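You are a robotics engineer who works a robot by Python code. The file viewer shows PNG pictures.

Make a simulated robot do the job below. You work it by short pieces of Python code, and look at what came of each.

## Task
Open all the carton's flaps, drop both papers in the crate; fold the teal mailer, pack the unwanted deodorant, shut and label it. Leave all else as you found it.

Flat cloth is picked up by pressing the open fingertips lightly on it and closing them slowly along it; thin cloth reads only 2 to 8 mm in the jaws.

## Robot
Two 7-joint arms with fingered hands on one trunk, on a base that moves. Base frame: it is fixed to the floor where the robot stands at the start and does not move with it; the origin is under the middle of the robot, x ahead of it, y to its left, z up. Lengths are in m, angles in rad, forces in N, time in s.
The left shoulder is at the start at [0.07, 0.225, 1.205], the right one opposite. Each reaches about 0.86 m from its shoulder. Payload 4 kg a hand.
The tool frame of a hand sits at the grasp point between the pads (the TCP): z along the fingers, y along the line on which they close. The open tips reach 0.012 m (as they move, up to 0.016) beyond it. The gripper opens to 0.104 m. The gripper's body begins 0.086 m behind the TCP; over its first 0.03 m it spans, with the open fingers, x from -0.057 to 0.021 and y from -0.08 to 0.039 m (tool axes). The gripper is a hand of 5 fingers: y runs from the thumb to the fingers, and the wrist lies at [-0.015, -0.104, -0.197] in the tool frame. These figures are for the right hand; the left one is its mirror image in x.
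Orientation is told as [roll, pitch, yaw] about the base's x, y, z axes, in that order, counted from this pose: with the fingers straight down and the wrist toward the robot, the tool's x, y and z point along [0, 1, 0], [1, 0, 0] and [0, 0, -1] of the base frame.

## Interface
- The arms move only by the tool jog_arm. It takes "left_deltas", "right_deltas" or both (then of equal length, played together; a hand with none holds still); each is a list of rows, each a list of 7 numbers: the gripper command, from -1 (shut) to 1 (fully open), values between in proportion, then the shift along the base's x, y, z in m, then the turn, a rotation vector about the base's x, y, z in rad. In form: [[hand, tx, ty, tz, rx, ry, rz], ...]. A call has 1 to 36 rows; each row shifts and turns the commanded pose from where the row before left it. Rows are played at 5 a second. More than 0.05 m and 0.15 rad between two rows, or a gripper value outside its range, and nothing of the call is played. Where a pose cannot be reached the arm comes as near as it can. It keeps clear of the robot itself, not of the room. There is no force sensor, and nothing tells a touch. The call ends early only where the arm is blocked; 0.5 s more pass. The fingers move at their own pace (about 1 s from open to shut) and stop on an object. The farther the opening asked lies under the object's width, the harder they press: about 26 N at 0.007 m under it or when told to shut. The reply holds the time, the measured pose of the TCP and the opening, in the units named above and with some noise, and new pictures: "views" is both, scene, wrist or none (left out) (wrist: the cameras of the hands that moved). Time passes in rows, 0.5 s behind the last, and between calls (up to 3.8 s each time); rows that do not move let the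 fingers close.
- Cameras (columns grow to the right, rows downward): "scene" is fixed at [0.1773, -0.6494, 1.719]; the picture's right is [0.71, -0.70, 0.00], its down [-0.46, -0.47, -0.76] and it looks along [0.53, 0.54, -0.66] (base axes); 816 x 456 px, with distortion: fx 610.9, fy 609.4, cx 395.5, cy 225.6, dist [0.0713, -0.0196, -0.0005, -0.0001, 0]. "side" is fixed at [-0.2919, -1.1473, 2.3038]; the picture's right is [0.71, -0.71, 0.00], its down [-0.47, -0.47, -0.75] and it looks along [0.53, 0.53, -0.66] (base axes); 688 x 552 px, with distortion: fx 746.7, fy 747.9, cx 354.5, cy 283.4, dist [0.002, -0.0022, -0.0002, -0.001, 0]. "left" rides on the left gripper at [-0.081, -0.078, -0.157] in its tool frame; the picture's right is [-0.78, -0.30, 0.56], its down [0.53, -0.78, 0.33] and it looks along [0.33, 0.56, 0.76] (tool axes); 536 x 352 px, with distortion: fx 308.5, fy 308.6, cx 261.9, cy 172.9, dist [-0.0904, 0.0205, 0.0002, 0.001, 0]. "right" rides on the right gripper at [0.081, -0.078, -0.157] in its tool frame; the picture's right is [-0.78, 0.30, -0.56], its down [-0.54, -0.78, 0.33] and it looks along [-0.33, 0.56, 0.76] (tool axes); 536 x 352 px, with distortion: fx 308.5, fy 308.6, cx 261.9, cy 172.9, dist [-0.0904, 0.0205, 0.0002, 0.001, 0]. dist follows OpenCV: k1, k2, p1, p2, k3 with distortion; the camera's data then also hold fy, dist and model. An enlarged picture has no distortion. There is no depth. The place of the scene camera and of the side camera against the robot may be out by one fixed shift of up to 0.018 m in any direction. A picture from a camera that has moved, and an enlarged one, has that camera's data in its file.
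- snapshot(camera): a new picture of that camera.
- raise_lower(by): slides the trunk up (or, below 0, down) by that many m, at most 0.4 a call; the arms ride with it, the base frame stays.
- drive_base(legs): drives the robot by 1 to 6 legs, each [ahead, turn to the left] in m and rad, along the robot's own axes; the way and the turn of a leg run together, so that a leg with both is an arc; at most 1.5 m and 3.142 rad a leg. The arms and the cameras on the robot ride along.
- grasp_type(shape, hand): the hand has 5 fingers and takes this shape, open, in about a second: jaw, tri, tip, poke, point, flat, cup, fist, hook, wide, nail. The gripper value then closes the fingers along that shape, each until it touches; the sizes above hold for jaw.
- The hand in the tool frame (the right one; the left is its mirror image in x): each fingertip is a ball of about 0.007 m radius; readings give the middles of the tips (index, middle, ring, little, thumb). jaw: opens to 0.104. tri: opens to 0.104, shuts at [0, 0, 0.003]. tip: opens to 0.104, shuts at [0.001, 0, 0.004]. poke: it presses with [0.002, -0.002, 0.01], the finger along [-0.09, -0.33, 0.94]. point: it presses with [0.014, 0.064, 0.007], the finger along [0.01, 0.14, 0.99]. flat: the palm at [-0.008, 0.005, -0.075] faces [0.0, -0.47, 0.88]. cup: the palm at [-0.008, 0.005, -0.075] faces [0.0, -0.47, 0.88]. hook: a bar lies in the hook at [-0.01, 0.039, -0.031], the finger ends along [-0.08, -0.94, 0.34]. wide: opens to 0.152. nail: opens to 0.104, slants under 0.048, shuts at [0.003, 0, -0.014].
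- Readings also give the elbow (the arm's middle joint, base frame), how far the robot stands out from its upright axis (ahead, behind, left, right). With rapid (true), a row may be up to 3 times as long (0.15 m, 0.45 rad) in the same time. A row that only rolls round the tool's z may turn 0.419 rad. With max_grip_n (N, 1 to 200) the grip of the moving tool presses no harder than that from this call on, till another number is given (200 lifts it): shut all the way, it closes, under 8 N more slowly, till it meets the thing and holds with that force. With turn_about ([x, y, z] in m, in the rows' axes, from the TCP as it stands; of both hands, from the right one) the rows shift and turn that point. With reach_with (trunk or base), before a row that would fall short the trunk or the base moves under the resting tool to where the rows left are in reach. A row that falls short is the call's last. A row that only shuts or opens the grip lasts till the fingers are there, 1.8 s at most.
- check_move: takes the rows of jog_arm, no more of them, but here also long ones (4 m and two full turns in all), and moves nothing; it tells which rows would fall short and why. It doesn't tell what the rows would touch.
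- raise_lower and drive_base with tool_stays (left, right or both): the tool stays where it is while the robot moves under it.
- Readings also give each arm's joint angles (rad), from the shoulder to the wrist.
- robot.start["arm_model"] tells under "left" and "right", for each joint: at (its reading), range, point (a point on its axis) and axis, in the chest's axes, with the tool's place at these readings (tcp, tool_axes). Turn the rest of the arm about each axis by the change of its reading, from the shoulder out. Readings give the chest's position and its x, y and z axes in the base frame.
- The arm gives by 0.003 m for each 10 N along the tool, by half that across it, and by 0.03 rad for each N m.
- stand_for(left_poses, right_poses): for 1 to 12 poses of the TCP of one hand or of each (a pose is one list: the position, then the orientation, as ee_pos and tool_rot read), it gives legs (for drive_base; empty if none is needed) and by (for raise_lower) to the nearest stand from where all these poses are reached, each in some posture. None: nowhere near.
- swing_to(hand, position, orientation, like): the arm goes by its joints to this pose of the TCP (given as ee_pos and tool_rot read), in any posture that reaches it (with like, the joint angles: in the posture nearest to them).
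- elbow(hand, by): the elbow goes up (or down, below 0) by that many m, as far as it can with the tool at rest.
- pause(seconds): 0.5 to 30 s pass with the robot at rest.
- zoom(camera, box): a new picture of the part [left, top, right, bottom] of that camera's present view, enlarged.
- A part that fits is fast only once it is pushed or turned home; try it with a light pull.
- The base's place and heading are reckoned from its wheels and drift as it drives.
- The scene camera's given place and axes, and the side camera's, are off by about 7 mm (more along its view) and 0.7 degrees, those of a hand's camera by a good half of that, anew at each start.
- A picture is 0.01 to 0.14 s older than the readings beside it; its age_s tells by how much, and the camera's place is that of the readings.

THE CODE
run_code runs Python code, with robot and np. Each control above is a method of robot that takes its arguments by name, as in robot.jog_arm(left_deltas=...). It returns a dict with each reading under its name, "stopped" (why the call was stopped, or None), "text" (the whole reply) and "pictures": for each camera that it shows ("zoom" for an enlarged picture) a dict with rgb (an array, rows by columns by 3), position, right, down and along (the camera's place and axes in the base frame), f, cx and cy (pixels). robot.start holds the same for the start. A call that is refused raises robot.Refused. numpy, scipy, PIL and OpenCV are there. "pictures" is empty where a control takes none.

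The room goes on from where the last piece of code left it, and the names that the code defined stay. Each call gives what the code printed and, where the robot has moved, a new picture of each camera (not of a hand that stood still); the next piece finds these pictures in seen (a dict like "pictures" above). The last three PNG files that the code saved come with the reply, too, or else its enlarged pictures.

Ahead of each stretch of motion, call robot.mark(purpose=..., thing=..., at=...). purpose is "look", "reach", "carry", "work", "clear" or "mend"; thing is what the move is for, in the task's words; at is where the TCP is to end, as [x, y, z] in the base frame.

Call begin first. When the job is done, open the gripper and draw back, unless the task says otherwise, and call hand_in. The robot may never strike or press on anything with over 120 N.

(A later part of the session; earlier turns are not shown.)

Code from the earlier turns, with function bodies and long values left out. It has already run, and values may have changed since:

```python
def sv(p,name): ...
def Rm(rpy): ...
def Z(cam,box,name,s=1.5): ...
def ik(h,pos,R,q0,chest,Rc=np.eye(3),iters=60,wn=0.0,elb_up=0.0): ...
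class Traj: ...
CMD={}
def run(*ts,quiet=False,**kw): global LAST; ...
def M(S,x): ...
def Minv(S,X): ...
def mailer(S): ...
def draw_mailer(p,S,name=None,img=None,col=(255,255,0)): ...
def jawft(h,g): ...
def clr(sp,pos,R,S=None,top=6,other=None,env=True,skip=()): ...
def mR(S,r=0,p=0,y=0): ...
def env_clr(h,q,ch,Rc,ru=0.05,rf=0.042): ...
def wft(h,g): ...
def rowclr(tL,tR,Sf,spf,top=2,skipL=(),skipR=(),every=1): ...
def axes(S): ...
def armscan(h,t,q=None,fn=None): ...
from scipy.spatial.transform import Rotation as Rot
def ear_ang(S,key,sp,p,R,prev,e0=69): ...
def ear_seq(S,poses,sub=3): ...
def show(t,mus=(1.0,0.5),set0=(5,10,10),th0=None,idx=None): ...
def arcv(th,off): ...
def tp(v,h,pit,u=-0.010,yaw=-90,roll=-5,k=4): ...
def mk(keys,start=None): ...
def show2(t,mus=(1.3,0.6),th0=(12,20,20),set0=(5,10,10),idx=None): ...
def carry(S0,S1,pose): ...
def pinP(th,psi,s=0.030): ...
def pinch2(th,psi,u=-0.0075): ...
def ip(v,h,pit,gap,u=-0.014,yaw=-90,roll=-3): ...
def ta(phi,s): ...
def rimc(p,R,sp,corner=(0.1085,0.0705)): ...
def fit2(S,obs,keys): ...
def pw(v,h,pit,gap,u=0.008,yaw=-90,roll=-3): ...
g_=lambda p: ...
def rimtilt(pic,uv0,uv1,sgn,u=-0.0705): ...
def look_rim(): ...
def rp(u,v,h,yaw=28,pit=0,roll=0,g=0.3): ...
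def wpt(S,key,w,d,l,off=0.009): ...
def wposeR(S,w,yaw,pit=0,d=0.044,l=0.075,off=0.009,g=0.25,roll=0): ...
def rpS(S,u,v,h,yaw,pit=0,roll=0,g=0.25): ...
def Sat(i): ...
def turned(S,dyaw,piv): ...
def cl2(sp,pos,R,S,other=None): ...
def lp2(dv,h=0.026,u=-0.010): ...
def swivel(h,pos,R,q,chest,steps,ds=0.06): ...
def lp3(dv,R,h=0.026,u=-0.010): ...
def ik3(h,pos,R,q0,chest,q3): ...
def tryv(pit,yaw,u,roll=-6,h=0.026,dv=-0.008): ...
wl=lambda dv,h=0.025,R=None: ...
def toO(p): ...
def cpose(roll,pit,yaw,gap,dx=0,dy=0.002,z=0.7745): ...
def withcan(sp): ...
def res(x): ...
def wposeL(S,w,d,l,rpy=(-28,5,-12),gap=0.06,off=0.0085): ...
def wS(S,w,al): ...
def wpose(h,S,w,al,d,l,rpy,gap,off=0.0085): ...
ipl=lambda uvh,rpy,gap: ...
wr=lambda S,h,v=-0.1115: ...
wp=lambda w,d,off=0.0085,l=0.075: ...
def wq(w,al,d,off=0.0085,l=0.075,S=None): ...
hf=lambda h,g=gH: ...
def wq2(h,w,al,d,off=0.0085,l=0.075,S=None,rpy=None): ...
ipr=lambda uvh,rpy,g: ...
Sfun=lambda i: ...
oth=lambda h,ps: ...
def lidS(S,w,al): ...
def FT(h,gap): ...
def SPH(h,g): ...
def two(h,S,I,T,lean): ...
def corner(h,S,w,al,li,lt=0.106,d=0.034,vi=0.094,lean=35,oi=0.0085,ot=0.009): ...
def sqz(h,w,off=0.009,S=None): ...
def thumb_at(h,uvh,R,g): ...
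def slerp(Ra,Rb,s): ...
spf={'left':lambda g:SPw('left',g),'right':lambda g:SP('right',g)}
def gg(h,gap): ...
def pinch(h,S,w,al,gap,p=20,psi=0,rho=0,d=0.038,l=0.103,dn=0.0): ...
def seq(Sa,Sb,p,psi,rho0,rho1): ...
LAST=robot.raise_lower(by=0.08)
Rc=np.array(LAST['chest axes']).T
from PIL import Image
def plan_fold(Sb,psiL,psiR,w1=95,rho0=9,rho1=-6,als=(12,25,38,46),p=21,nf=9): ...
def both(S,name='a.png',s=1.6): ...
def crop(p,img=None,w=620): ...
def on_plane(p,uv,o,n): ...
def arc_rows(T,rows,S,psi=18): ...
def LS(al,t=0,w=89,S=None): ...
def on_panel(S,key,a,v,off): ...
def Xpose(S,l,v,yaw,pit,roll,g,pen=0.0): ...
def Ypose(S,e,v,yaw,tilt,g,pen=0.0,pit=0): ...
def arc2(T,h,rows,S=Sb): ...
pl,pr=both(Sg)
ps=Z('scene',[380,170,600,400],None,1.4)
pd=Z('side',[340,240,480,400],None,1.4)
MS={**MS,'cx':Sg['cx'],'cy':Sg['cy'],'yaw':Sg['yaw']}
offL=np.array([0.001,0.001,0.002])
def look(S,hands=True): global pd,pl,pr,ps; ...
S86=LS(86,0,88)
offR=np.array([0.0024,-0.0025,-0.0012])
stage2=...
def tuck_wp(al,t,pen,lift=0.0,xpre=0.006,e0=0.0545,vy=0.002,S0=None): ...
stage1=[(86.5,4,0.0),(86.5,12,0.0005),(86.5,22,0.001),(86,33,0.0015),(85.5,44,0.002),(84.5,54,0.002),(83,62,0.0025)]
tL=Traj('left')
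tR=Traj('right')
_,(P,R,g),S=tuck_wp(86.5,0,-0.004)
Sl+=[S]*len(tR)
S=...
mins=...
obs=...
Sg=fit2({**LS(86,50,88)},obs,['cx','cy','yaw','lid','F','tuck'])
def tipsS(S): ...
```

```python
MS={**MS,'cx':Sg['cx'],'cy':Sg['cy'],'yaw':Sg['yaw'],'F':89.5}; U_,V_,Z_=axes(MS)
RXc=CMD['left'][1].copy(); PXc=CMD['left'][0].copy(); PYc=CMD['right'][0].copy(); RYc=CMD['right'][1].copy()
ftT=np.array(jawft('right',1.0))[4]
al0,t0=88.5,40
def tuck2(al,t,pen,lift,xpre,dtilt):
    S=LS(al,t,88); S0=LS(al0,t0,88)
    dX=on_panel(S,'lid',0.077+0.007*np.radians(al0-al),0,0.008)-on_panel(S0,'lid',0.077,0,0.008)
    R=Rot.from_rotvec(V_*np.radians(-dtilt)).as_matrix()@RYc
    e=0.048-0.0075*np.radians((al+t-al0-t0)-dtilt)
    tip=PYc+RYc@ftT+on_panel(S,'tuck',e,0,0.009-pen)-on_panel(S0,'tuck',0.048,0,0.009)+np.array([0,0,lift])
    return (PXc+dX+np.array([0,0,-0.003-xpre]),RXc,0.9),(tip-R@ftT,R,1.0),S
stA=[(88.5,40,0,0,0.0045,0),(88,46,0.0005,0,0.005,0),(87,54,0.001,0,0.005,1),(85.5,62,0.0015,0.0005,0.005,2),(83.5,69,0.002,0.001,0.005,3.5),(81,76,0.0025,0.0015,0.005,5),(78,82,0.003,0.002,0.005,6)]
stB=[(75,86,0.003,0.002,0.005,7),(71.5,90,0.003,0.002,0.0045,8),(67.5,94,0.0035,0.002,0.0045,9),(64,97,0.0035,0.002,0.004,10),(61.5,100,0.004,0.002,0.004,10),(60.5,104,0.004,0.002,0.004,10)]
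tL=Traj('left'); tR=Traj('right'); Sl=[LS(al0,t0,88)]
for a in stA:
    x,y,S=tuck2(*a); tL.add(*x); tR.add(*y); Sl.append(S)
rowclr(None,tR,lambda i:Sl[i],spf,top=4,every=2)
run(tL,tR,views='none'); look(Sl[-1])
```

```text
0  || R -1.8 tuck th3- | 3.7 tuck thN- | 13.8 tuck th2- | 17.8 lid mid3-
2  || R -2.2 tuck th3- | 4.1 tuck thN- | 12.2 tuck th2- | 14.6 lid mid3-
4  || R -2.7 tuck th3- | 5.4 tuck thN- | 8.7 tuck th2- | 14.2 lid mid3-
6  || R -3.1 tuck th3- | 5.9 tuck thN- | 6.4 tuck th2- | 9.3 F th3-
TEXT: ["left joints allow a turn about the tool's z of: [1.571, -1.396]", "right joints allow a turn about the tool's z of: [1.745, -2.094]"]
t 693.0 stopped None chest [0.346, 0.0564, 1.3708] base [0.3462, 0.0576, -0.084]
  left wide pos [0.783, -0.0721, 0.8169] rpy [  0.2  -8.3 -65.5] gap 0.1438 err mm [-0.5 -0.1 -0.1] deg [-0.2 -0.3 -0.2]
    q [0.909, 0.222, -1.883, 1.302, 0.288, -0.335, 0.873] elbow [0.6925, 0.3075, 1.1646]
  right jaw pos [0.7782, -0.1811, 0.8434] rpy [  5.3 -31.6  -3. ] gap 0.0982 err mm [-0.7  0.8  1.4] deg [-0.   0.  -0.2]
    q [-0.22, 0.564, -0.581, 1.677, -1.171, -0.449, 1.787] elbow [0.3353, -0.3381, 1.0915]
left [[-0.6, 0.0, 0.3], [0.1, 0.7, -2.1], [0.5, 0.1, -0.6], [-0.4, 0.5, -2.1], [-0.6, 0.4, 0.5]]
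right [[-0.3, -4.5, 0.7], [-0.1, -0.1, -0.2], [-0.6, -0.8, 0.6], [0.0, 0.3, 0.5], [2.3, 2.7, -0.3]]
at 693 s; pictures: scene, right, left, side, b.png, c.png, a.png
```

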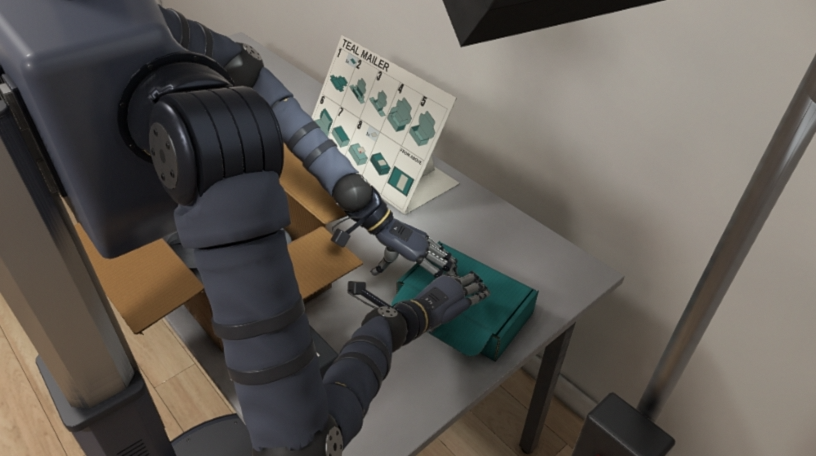

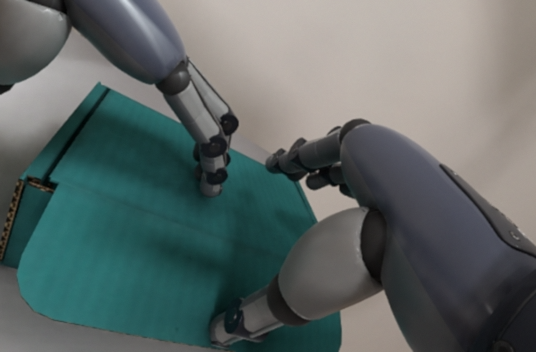

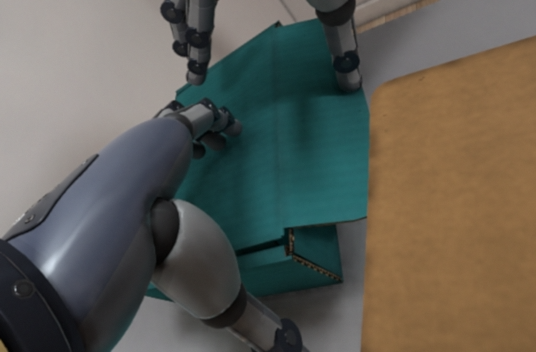

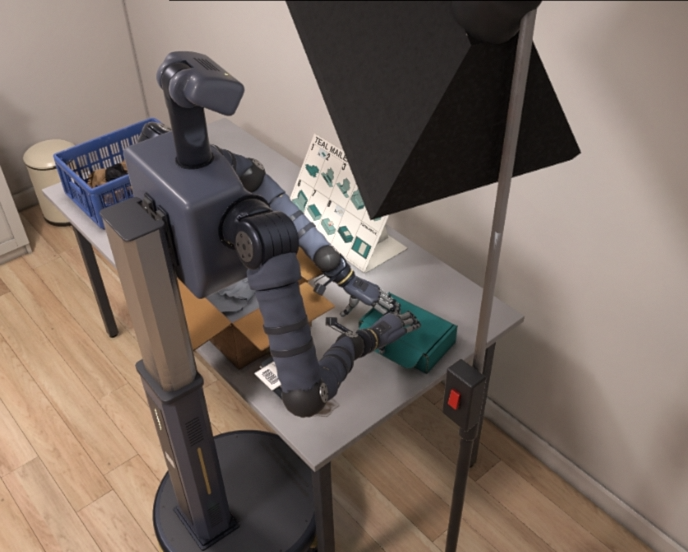

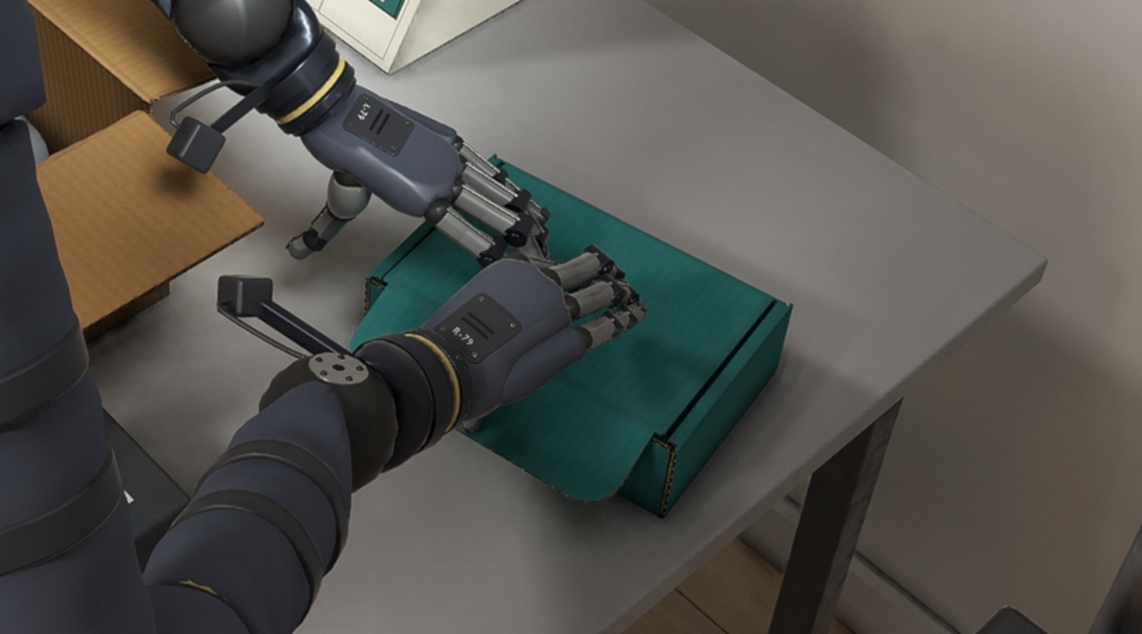

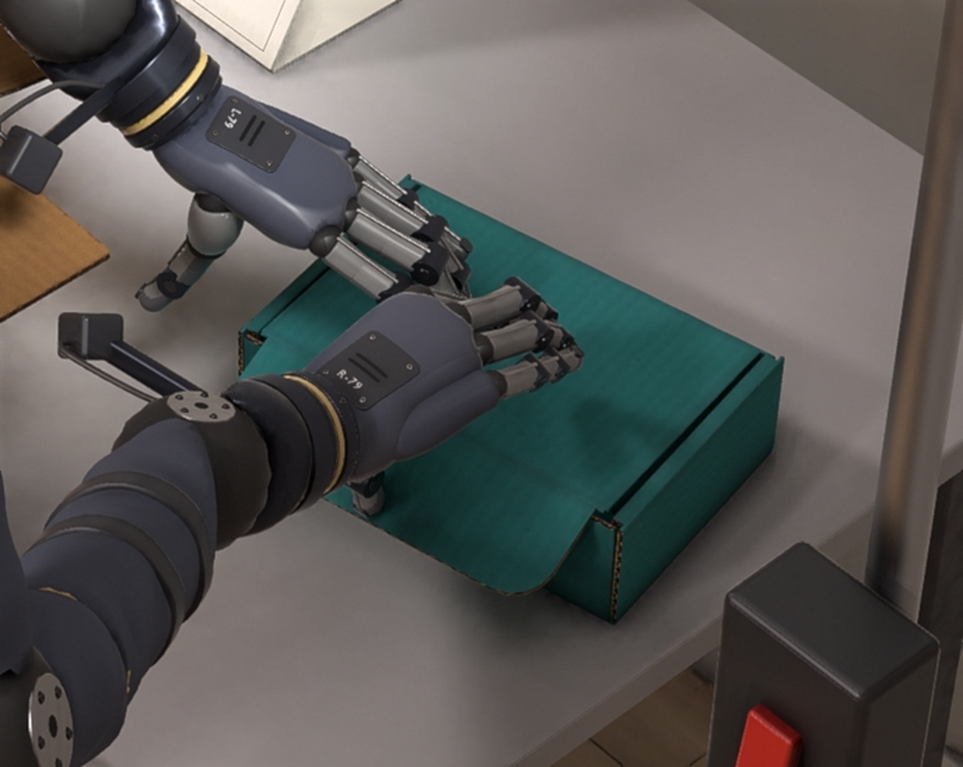

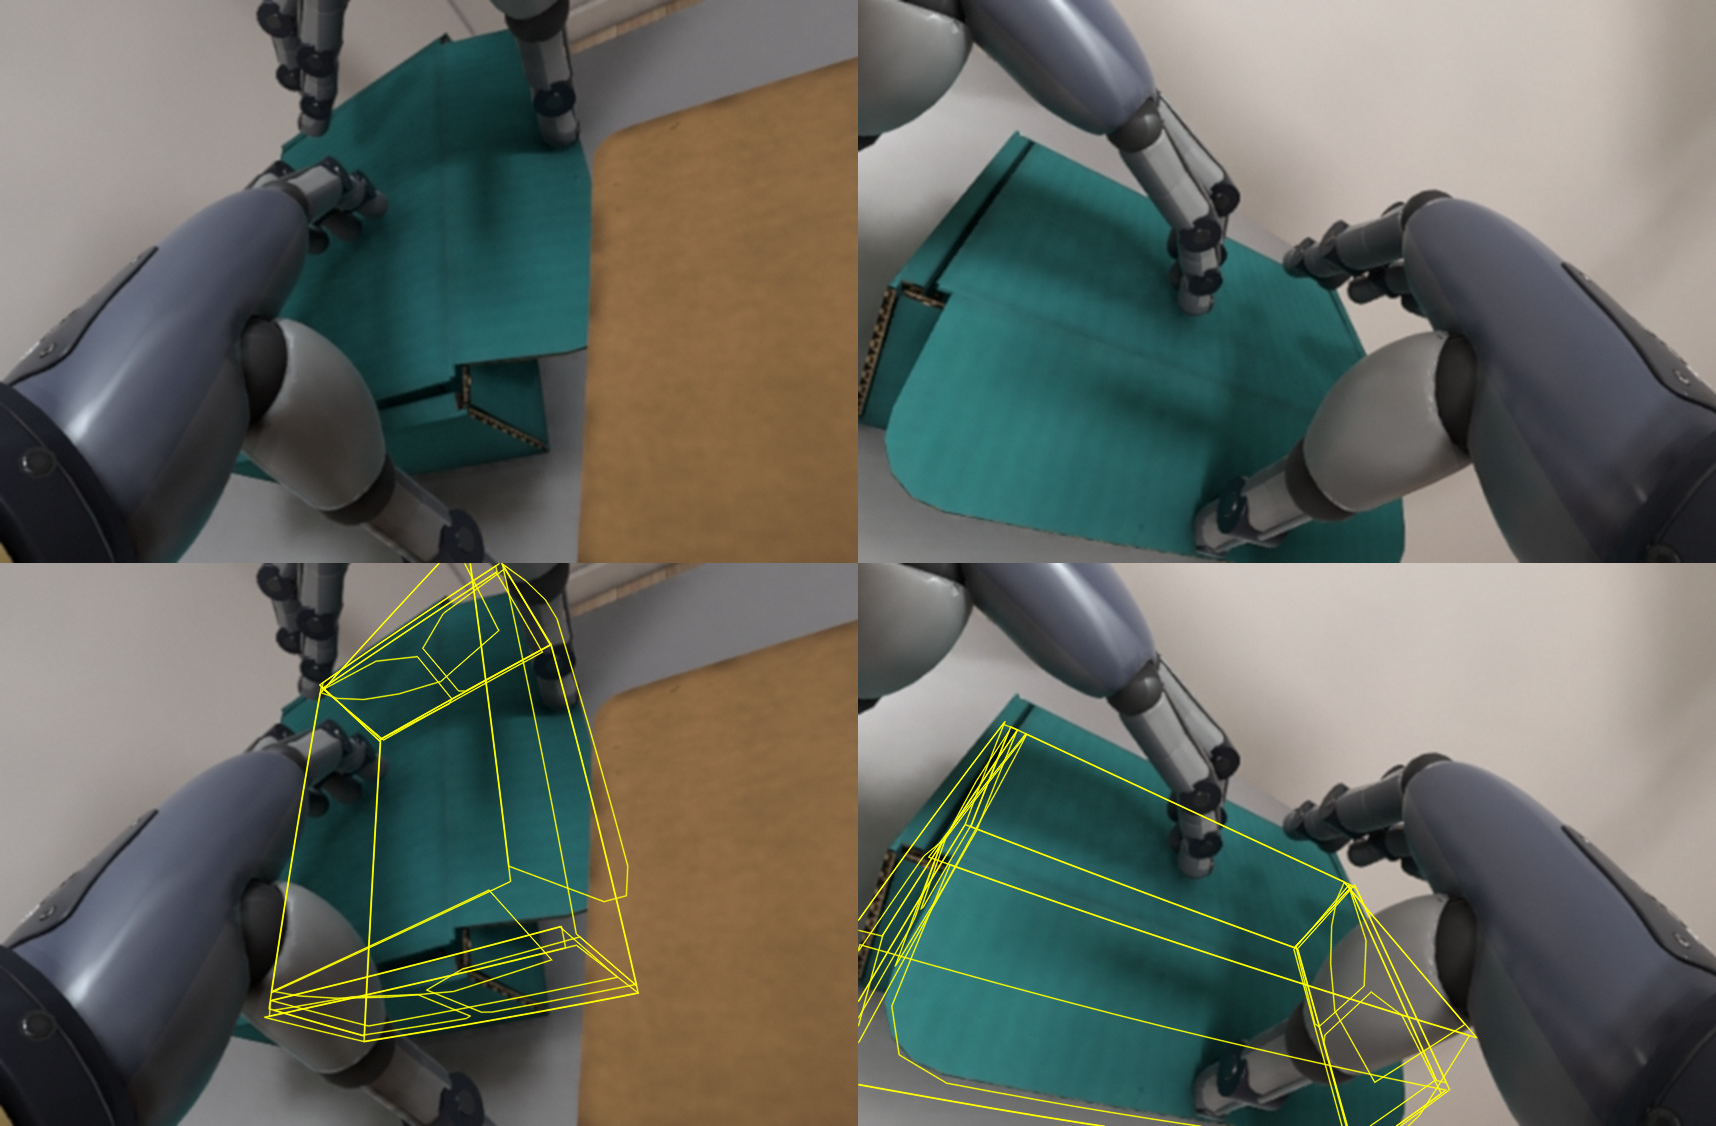

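```python
obs=[(ps,(368,280),'F',0.068,-0.1125),(ps,(672,449),'F',0.068,0.1125),(ps,(662,517),'R',0,-0.074),(ps,(792,304),'R',0.068,0.074),(ps,(778,370),'R',0,0.074),(ps,(495,154),'L',0.068,-0.074),
     (pd,(241,333),'F',0.068,-0.1125),(pd,(618,528),'F',0.068,0.1125),(pd,(614,623),'R',0,-0.074),(pd,(783,358),'R',0.068,0.074),(pd,(774,450),'R',0,0.074),(pd,(409,174),'L',0.068,-0.074),
     (ps,(661,437),'lid',0.143,-0.105),(pd,(602,513),'lid',0.143,-0.105),(pr,(941-858,287),'lid',0.143,0.105),(pr,(1018-858,132),'L',0.068,-0.074),(pr,(891-858,288),'F',0.068,-0.1125),(pl,(283,150),'R',0.068,0.074),(pl,(547,450),'L',0,0.074),(pl,(466,408),'F',0.068,-0.1125),
     (ps,(580,500),'tuck',0.062,-0.08),(pd,(505,592),'tuck',0.062,-0.08),(pr,(945-858,512),'tuck',0.062,0.08)]
Sg=fit2({**LS(88,40,88),'cx':0.85},obs,['cx','cy','yaw','lid','F','tuck'])
Sg2=fit2(Sg,obs,['cx','cy','yaw','lid','F','tuck','z','pitch','roll'])
tipsS(Sg)
MS={**MS,'cx':Sg['cx'],'cy':Sg['cy'],'yaw':Sg['yaw']}; U_,V_,Z_=axes(MS)
chh=np.array(LAST['chest position']); ch=chh.copy(); qL=np.array(LAST['left_joint angles'])
def Xstop(S,u,v,h,yaw,pit,roll,g):
    R=Rot.from_rotvec(axes(S)[1]*np.radians(roll)).as_matrix()@mR(S,0,pit,yaw); ft=np.array(wft('left',g))
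    return M(S,[u,v,h])-R@ft[0],R,g
for yaw,pit,g in((-72,-8,0.9),(-72,5,0.9),(-62,5,0.9),(-62,12,0.9),(-72,0,0.5),(-80,0,0.7),(-72,10,0.7)):
    P,R,g=Xstop(MS,0.0835,0.02,0.052,yaw,pit,0,g); r=ik('left',P,R,qL,chh,Rc)
    print(yaw,pit,g,np.round(P,3),round(r[1],3),np.round(r[0],1),env_clr('left',r[0],chh,Rc,0.034,0.031),clr(spf['left'](g),P,R,LS(59,104),top=6))
Image.fromarray(draw_mailer(ps,Sg)).save('b.png'); Image.fromarray(draw_mailer(pl,Sg)).save('c.png')
```

```text
{'cx': 0.8545, 'cy': -0.156, 'yaw': 9.5036, 'lid': 87.4638, 'F': 87.8841, 'tuck': 26.0219} [ 3.  1. -2. -1.  1. -2. -2. -1. -5.  0. -1.  0.  4.  3. -4.  0.  1. -2. -3. -2. -5. -1. -1.  1.  3. -2.  5.  0. -1. -1.  1. -2. 17.  2. -1. -0.  1.  4.  6. -2. -4.  2. -6.  4. -6. -6.]
{'cx': 0.8543, 'cy': -0.1566, 'yaw': 9.3587, 'lid': 87.75, 'F': 87.4353, 'tuck': 27.3307, 'z': 0.7514, 'pitch': 0.4466, 'roll': -0.3978} [ 3.  1. -2. -2.  2. -2. -2. -1. -4.  1. -0.  1.  4.  3. -4. -1.  1. -3. -3. -2. -4. -0. -0.  2.  3. -2.  5. -1. -1.  0.  1. -0. 16.  2. -1. -1.  1.  3.  6. -2. -4.  2. -6.  4. -7. -6.]
left 0 uvh [-0.0431  0.019   0.0867] lid a 0.1149 off 0.0177
left 1 uvh [-0.0261  0.0226  0.0876] lid a 0.0979 off 0.0187
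right 4 uvh [-0.1258  0.0007  0.0608] tuck a 0.0527 off 0.0158
-72 -8 0.9 [ 0.903 -0.052  0.782] 0.0 [ 1.  -0.1 -2.4  0.6  0.7  0.2  1. ] (40, 'flapFar') -1.7 B idx2- | -1.7 lid idx2- | 0.8 B idx3- | 1.0 lid idx3- | 7.4 lid idx1- | 9.2 B idx1-
-72 5 0.9 [ 0.902 -0.049  0.8  ] 0.0 [ 1.  -0.1 -2.   0.6  1.9 -0.4 -0.4] (93, 'flapFar') 0.0 B idx2- | 0.0 lid idx2- | 1.9 B idx3- | 1.9 lid idx3- | 9.2 B idxN- | 12.2 lid idx1-
-62 5 0.9 [ 0.89  -0.056  0.8  ] 0.0 [ 1.2 -0.1 -2.4  0.8  1.5 -0.2  0.4] (88, 'flapFar') -0.5 B idx2- | -0.5 lid idx2- | 1.6 B idx3- | 1.6 lid idx3- | 10.7 B idxN- | 10.9 lid th1-
-62 12 0.9 [ 0.89  -0.056  0.81 ] 0.0 [ 1.1 -0.1 -2.3  0.7  1.7 -0.4  0.1] (118, 'flapFar') 0.7 B idx2- | 0.7 lid idx2- | 2.5 B idx3- | 2.5 lid idx3- | 10.4 B idxN- | 13.5 lid idx1-
-72 0 0.5 [ 0.909 -0.063  0.805] 0.0 [ 1.  -0.  -1.9  0.6  1.8 -0.3 -0.5] (88, 'flapFar') -1.3 B idx2- | -1.3 lid idx2- | 0.8 B idx3- | 0.9 lid idx3- | 9.4 L th2- | 9.4 L1 th2-
-80 0 0.7 [ 0.915 -0.053  0.8  ] 0.0 [ 0.9 -0.1 -1.7  0.4  1.9 -0.5 -1. ] (92, 'flapFar') -0.3 B idx2- | -0.3 lid idx2- | 1.7 B idx3- | 1.8 lid idx3- | 8.1 B idxN- | 11.4 lid idx1-
-72 10 0.7 [ 0.906 -0.057  0.812] 0.0 [ 1.1 -0.1 -2.   0.5  1.8 -0.5 -0.4] (123, 'flapFar') -0.0 B idx2- | -0.0 lid idx2- | 1.8 B idx3- | 1.8 lid idx3- | 9.2 B idxN- | 13.4 lid idx1-
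at 693 s; pictures: b.png, c.png
```

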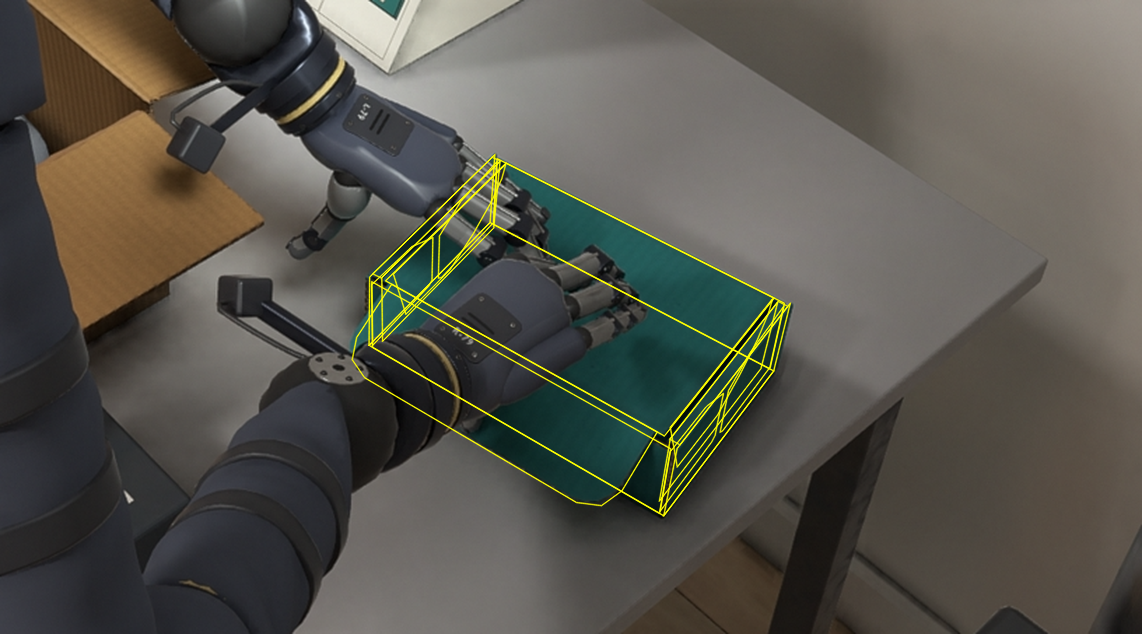

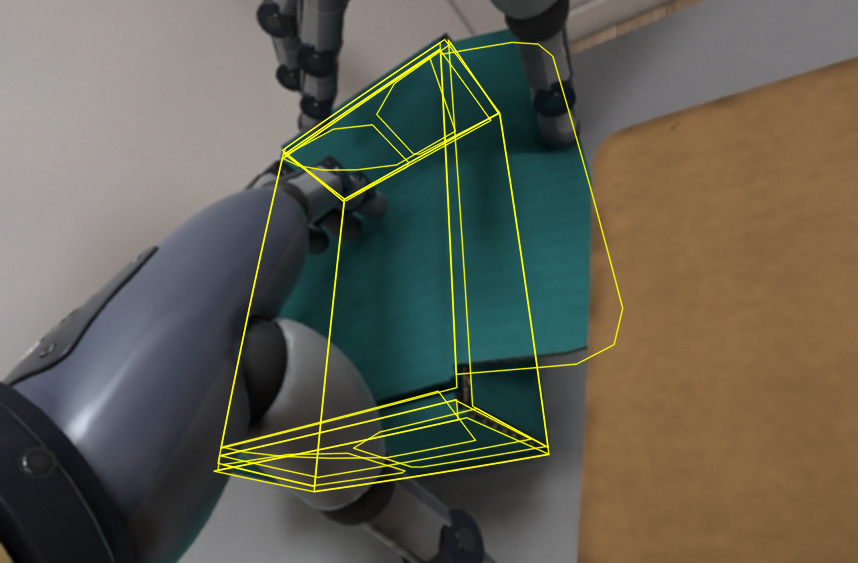

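```python
Sn=LS(88.5,22,88)
wA=Xstop(MS,0.0,0.034,0.098,-72,-2,0,0.9); wB=Xstop(MS,0.088,0.026,0.095,-68,8,0,0.9); wC=Xstop(MS,0.089,0.018,0.056,-68,8,0,0.9); wD=Xstop(MS,0.0845,0.018,0.053,-68,8,0,0.9)
tL=Traj('left'); tL.via([(w[0]+offL,w[1],w[2]) for w in(wA,wB,wC,wD)],v=0.022,w=0.12,smooth=0.015)
rowclr(tL,None,Sn,spf,top=3); print(armscan('left',tL)[0])
ck=robot.check_move(left_deltas=tL.rows())['text']; print(ck[:300])
```

```text
0  L 6.7 lid mid3- | 7.9 lid idx3- | 9.1 lid midN-
1  L 10.0 lid mid3- | 11.2 lid idx3- | 12.2 lid midN-
2  L 15.9 lid mid3- | 17.1 lid idx3- | 17.7 lid midN-
3  L 19.9 lid mid3- | 21.2 lid idx3- | 21.4 lid midN-
4  L 20.8 lid mid3- | 21.9 lid midN- | 22.0 lid idx3-
5  L 20.6 lid mid3- | 21.4 lid midN- | 21.9 lid idx3-
6  L 21.7 lid idx3- | 21.8 B mid3- | 21.8 lid mid3-
7  L 20.2 B idx3- | 20.2 lid idx3- | 22.4 B idxN-
8  L 13.9 B idx3- | 13.9 lid idx3- | 18.1 B idxN-
9  L 8.7 B idx2- | 8.7 B idx3- | 8.7 lid idx2-
10  L 2.8 B idx2- | 2.8 lid idx2- | 4.6 B idx3-
[48, 56, 72, 87, 100, 111, 122, 131, 123, 109, 102]
every row is in reach
left fingertips at the last pose, as now bent (base frame): [[0.934, -0.124, 0.806], [0.949, -0.116, 0.805], [0.965, -0.108, 0.809], [0.978, -0.098, 0.831], [0.857, 0.013, 0.828]]
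at 693 s; pictures: scene, side
```

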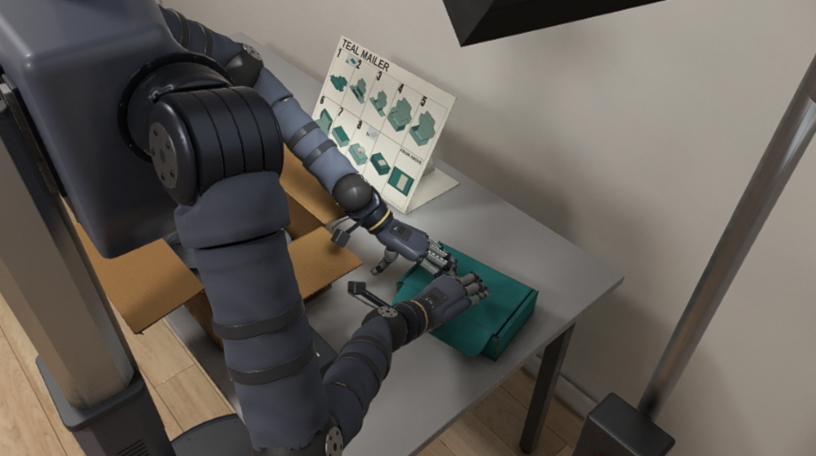

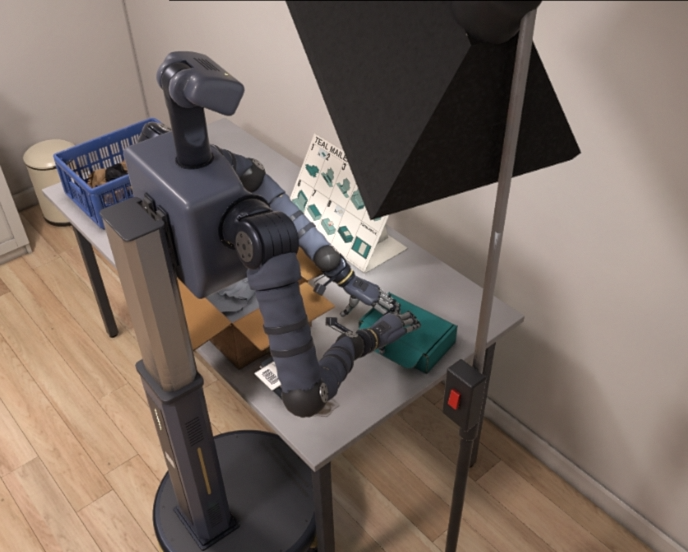

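```python
wD=Xstop(MS,0.083,0.016,0.053,-68,8,0,0.9)
tL=Traj('left'); tL.via([(w[0]+offL,w[1],w[2]) for w in(wA,wB,wC,wD)],v=0.021,w=0.12,smooth=0.015)
robot.mark(purpose='mend',thing='back wall of the mailer, as a stop',at=[float(x) for x in tL.p[-1]])
run(tL,views='none'); look(Sn); tipsS(Sn)
```

```text
TEXT: ["left joints allow a turn about the tool's z of: [0.0, 0.0]"]
t 695.5 stopped None chest [0.3461, 0.0579, 1.3712] base [0.3462, 0.0576, -0.084]
  left wide pos [0.8984, -0.0551, 0.8055] rpy [  0.2   8.  -58.8] gap 0.1442 err mm [ 0.2 -0.3 -1.6] deg [ 0.1 -0.2 -0.4]
    q [1.019, -0.068, -1.915, 0.651, 1.51, -0.461, -0.147] elbow [0.7054, 0.2117, 1.1952]
left [[-0.6, 0.0, 0.3], [0.1, 0.7, -2.1], [0.5, 0.1, -0.6], [-0.4, 0.5, -2.1], [-0.6, 0.4, 0.5]]
right [[0.0, -4.2, 0.9], [-0.1, -0.1, -0.2], [-0.6, -0.8, 0.6], [0.0, 0.3, 0.5], [-0.1, -3.6, -3.3]]
left 0 uvh [0.0833 0.0161 0.0531] lid a -0.0120 off -0.0146
left 1 uvh [0.0999 0.0215 0.0537] lid a -0.0286 off -0.0135
right 4 uvh [-0.1329 -0.0005  0.0596] tuck a 0.0619 off 0.0103
at 695 s; pictures: scene, left, side, b.png, c.png, a.png
```

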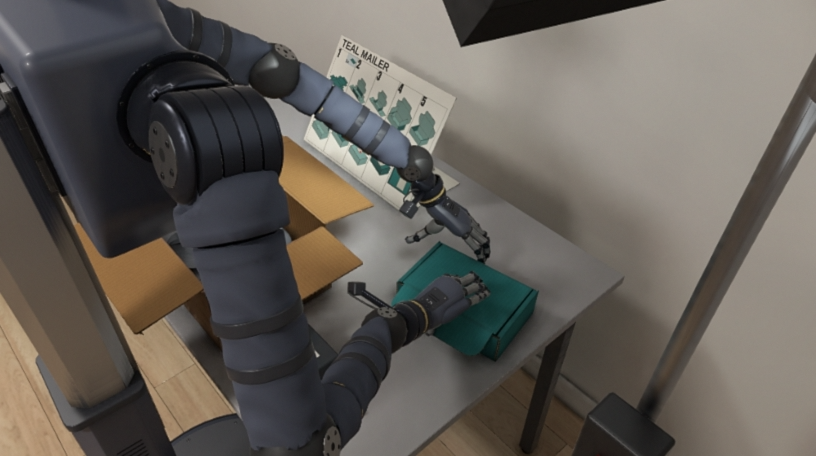

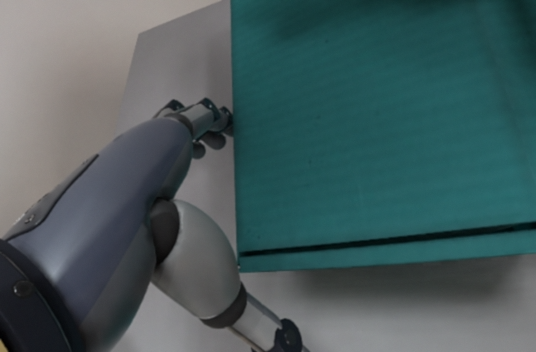

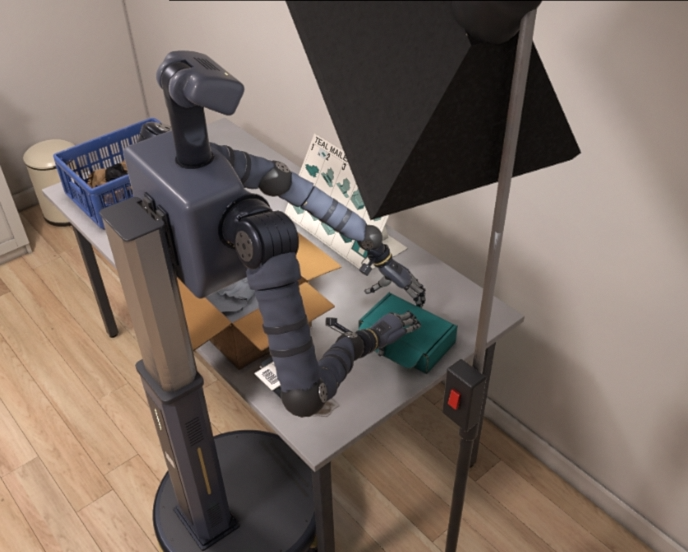

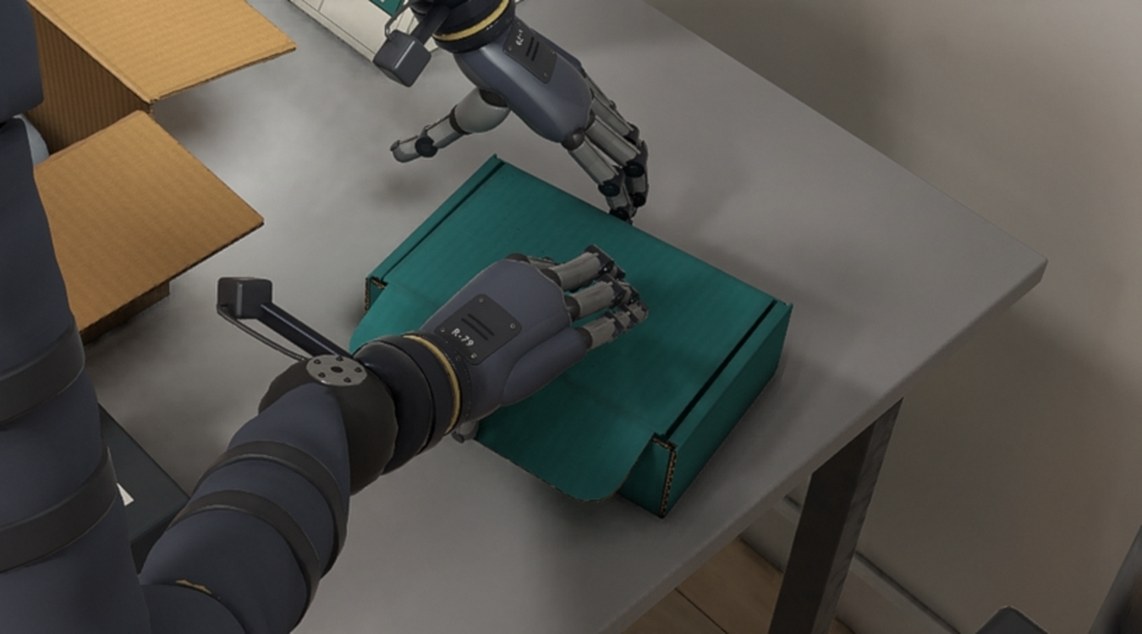

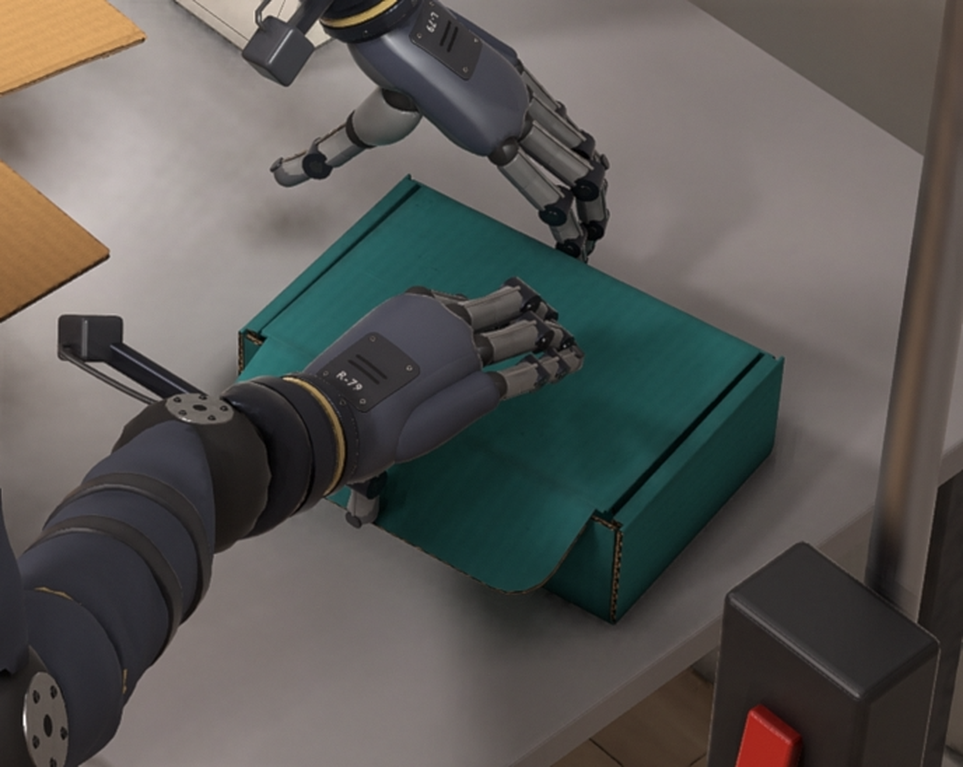

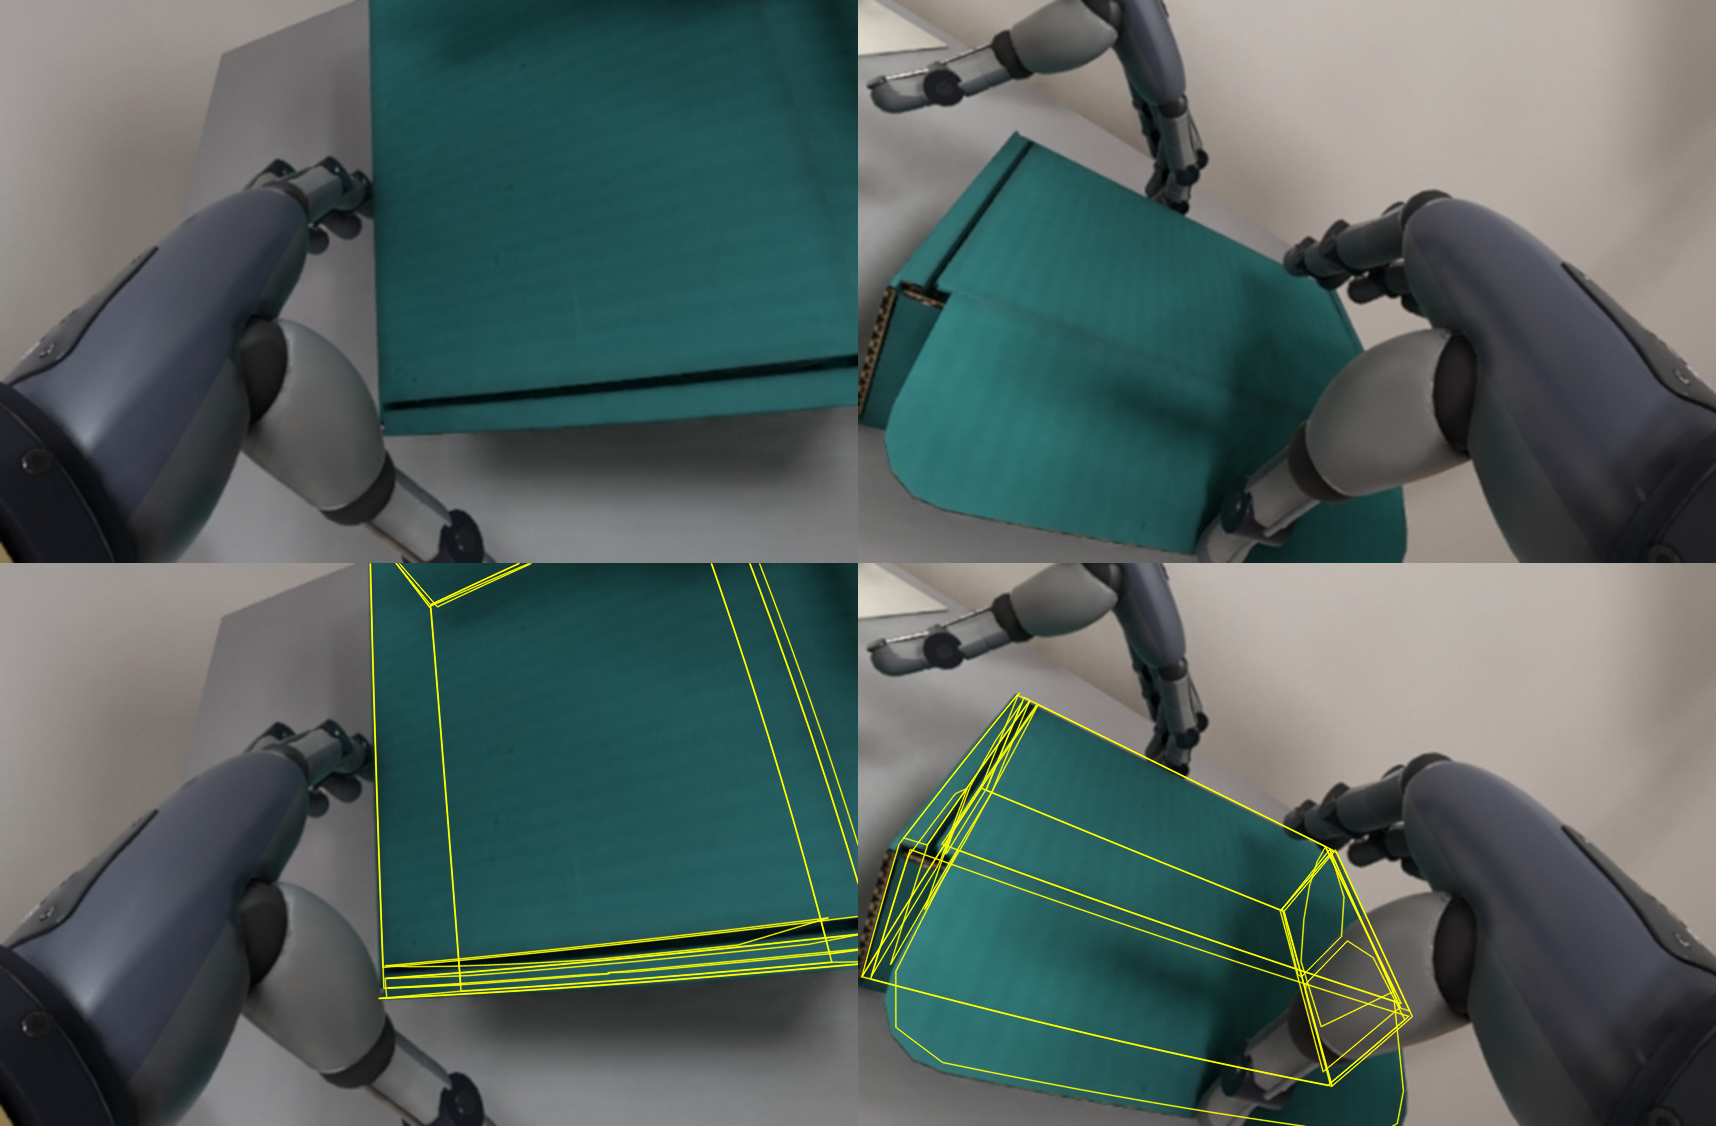

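```python
z1=Z('side',[365,365,405,405],None,1.3); z2=Z('scene',[400,310,460,355],None,1.2); z3=Z('right',[170,270,310,352],None,1.6)
sv(z1,'a.png'); sv(z2,'b.png'); sv(z3,'c.png')
print(LAST['right_fingertips'],LAST['right_finger_gap'],np.round((np.array(LAST['right_ee_pos'])-CMD['right'][0])*1000,1))
```

```text
[[0.006, 0.0548, 0.0039], [-0.0111, 0.0589, 0.0038], [-0.0286, 0.0592, 0.0006], [-0.043, 0.0573, -0.0185], [-0.0001, -0.0636, -0.0013]] 0.099 [-0.7  0.7  1.3]
at 695 s; pictures: a.png, b.png, c.png
```

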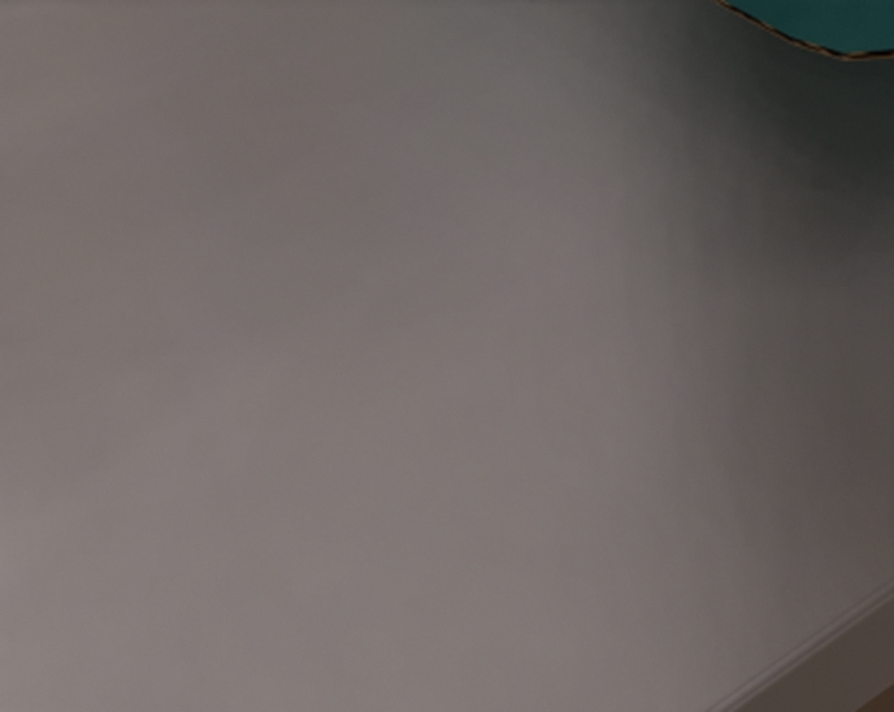

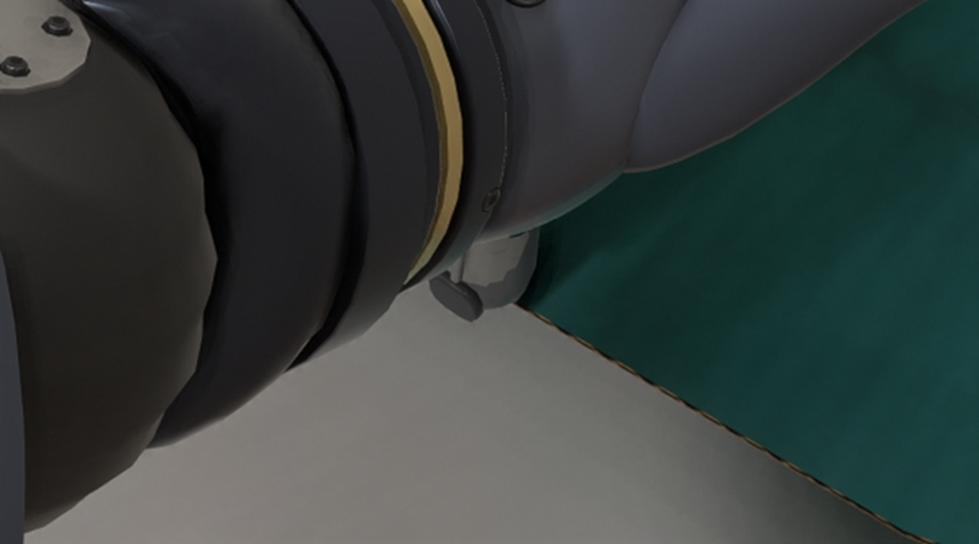

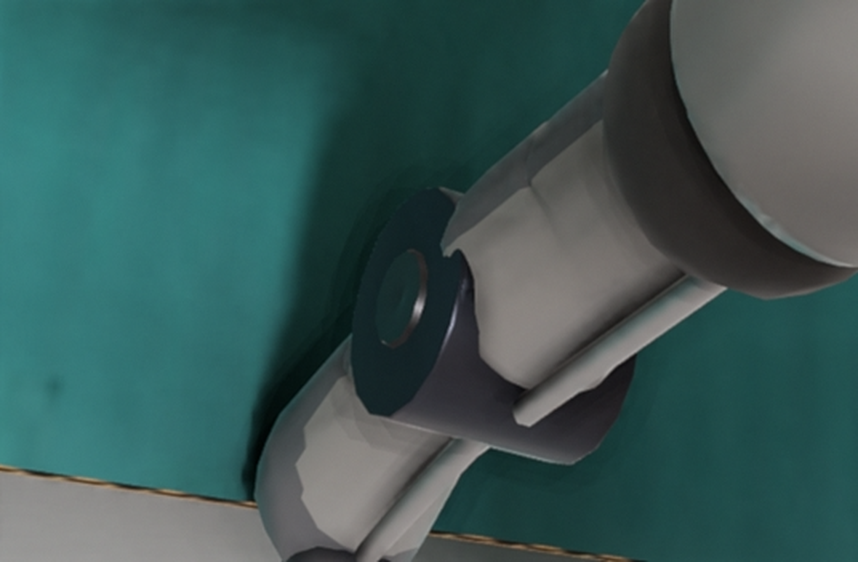

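```python
tR=Traj('right'); P,R,g=CMD['right']
tR.add(P+np.array([0,0,0.004]),R,1.0); tR.add(P+np.array([0,0,0.006])+U_*0.001,R,0.7); tR.hold(1)
robot.mark(purpose='mend',thing='tuck flap of the mailer',at=[float(x) for x in tR.p[-1]])
run(tR,views='none'); look(Sn); tipsS(Sn)
```

```text
TEXT: ["right joints allow a turn about the tool's z of: [1.745, -2.094]"]
t 696.6 stopped None chest [0.3462, 0.0576, 1.3712] base [0.3462, 0.0576, -0.084]
  right jaw pos [0.7784, -0.1816, 0.8505] rpy [  5.4 -31.7  -3.1] gap 0.0908 err mm [-1.4  0.2  2.5] deg [ 0.1 -0.2 -0.1]
    q [-0.22, 0.571, -0.583, 1.696, -1.143, -0.457, 1.763] elbow [0.3382, -0.3384, 1.0905]
left [[-0.6, 0.0, 0.3], [0.1, 0.7, -2.1], [0.5, 0.1, -0.6], [-0.4, 0.5, -2.1], [-0.6, 0.4, 0.5]]
right [[0.4, -1.0, 1.6], [-0.2, 0.9, 0.5], [0.3, 0.9, 0.9], [-1.1, 2.0, 1.3], [0.0, 2.2, 1.4]]
left 0 uvh [0.0831 0.0157 0.053 ] lid a -0.0119 off -0.0146
left 1 uvh [0.0997 0.0211 0.0537] lid a -0.0284 off -0.0135
right 4 uvh [-0.1189 -0.0034  0.0699] tuck a 0.0452 off 0.0150
at 697 s; pictures: scene, right, side, b.png, c.png, a.png
```

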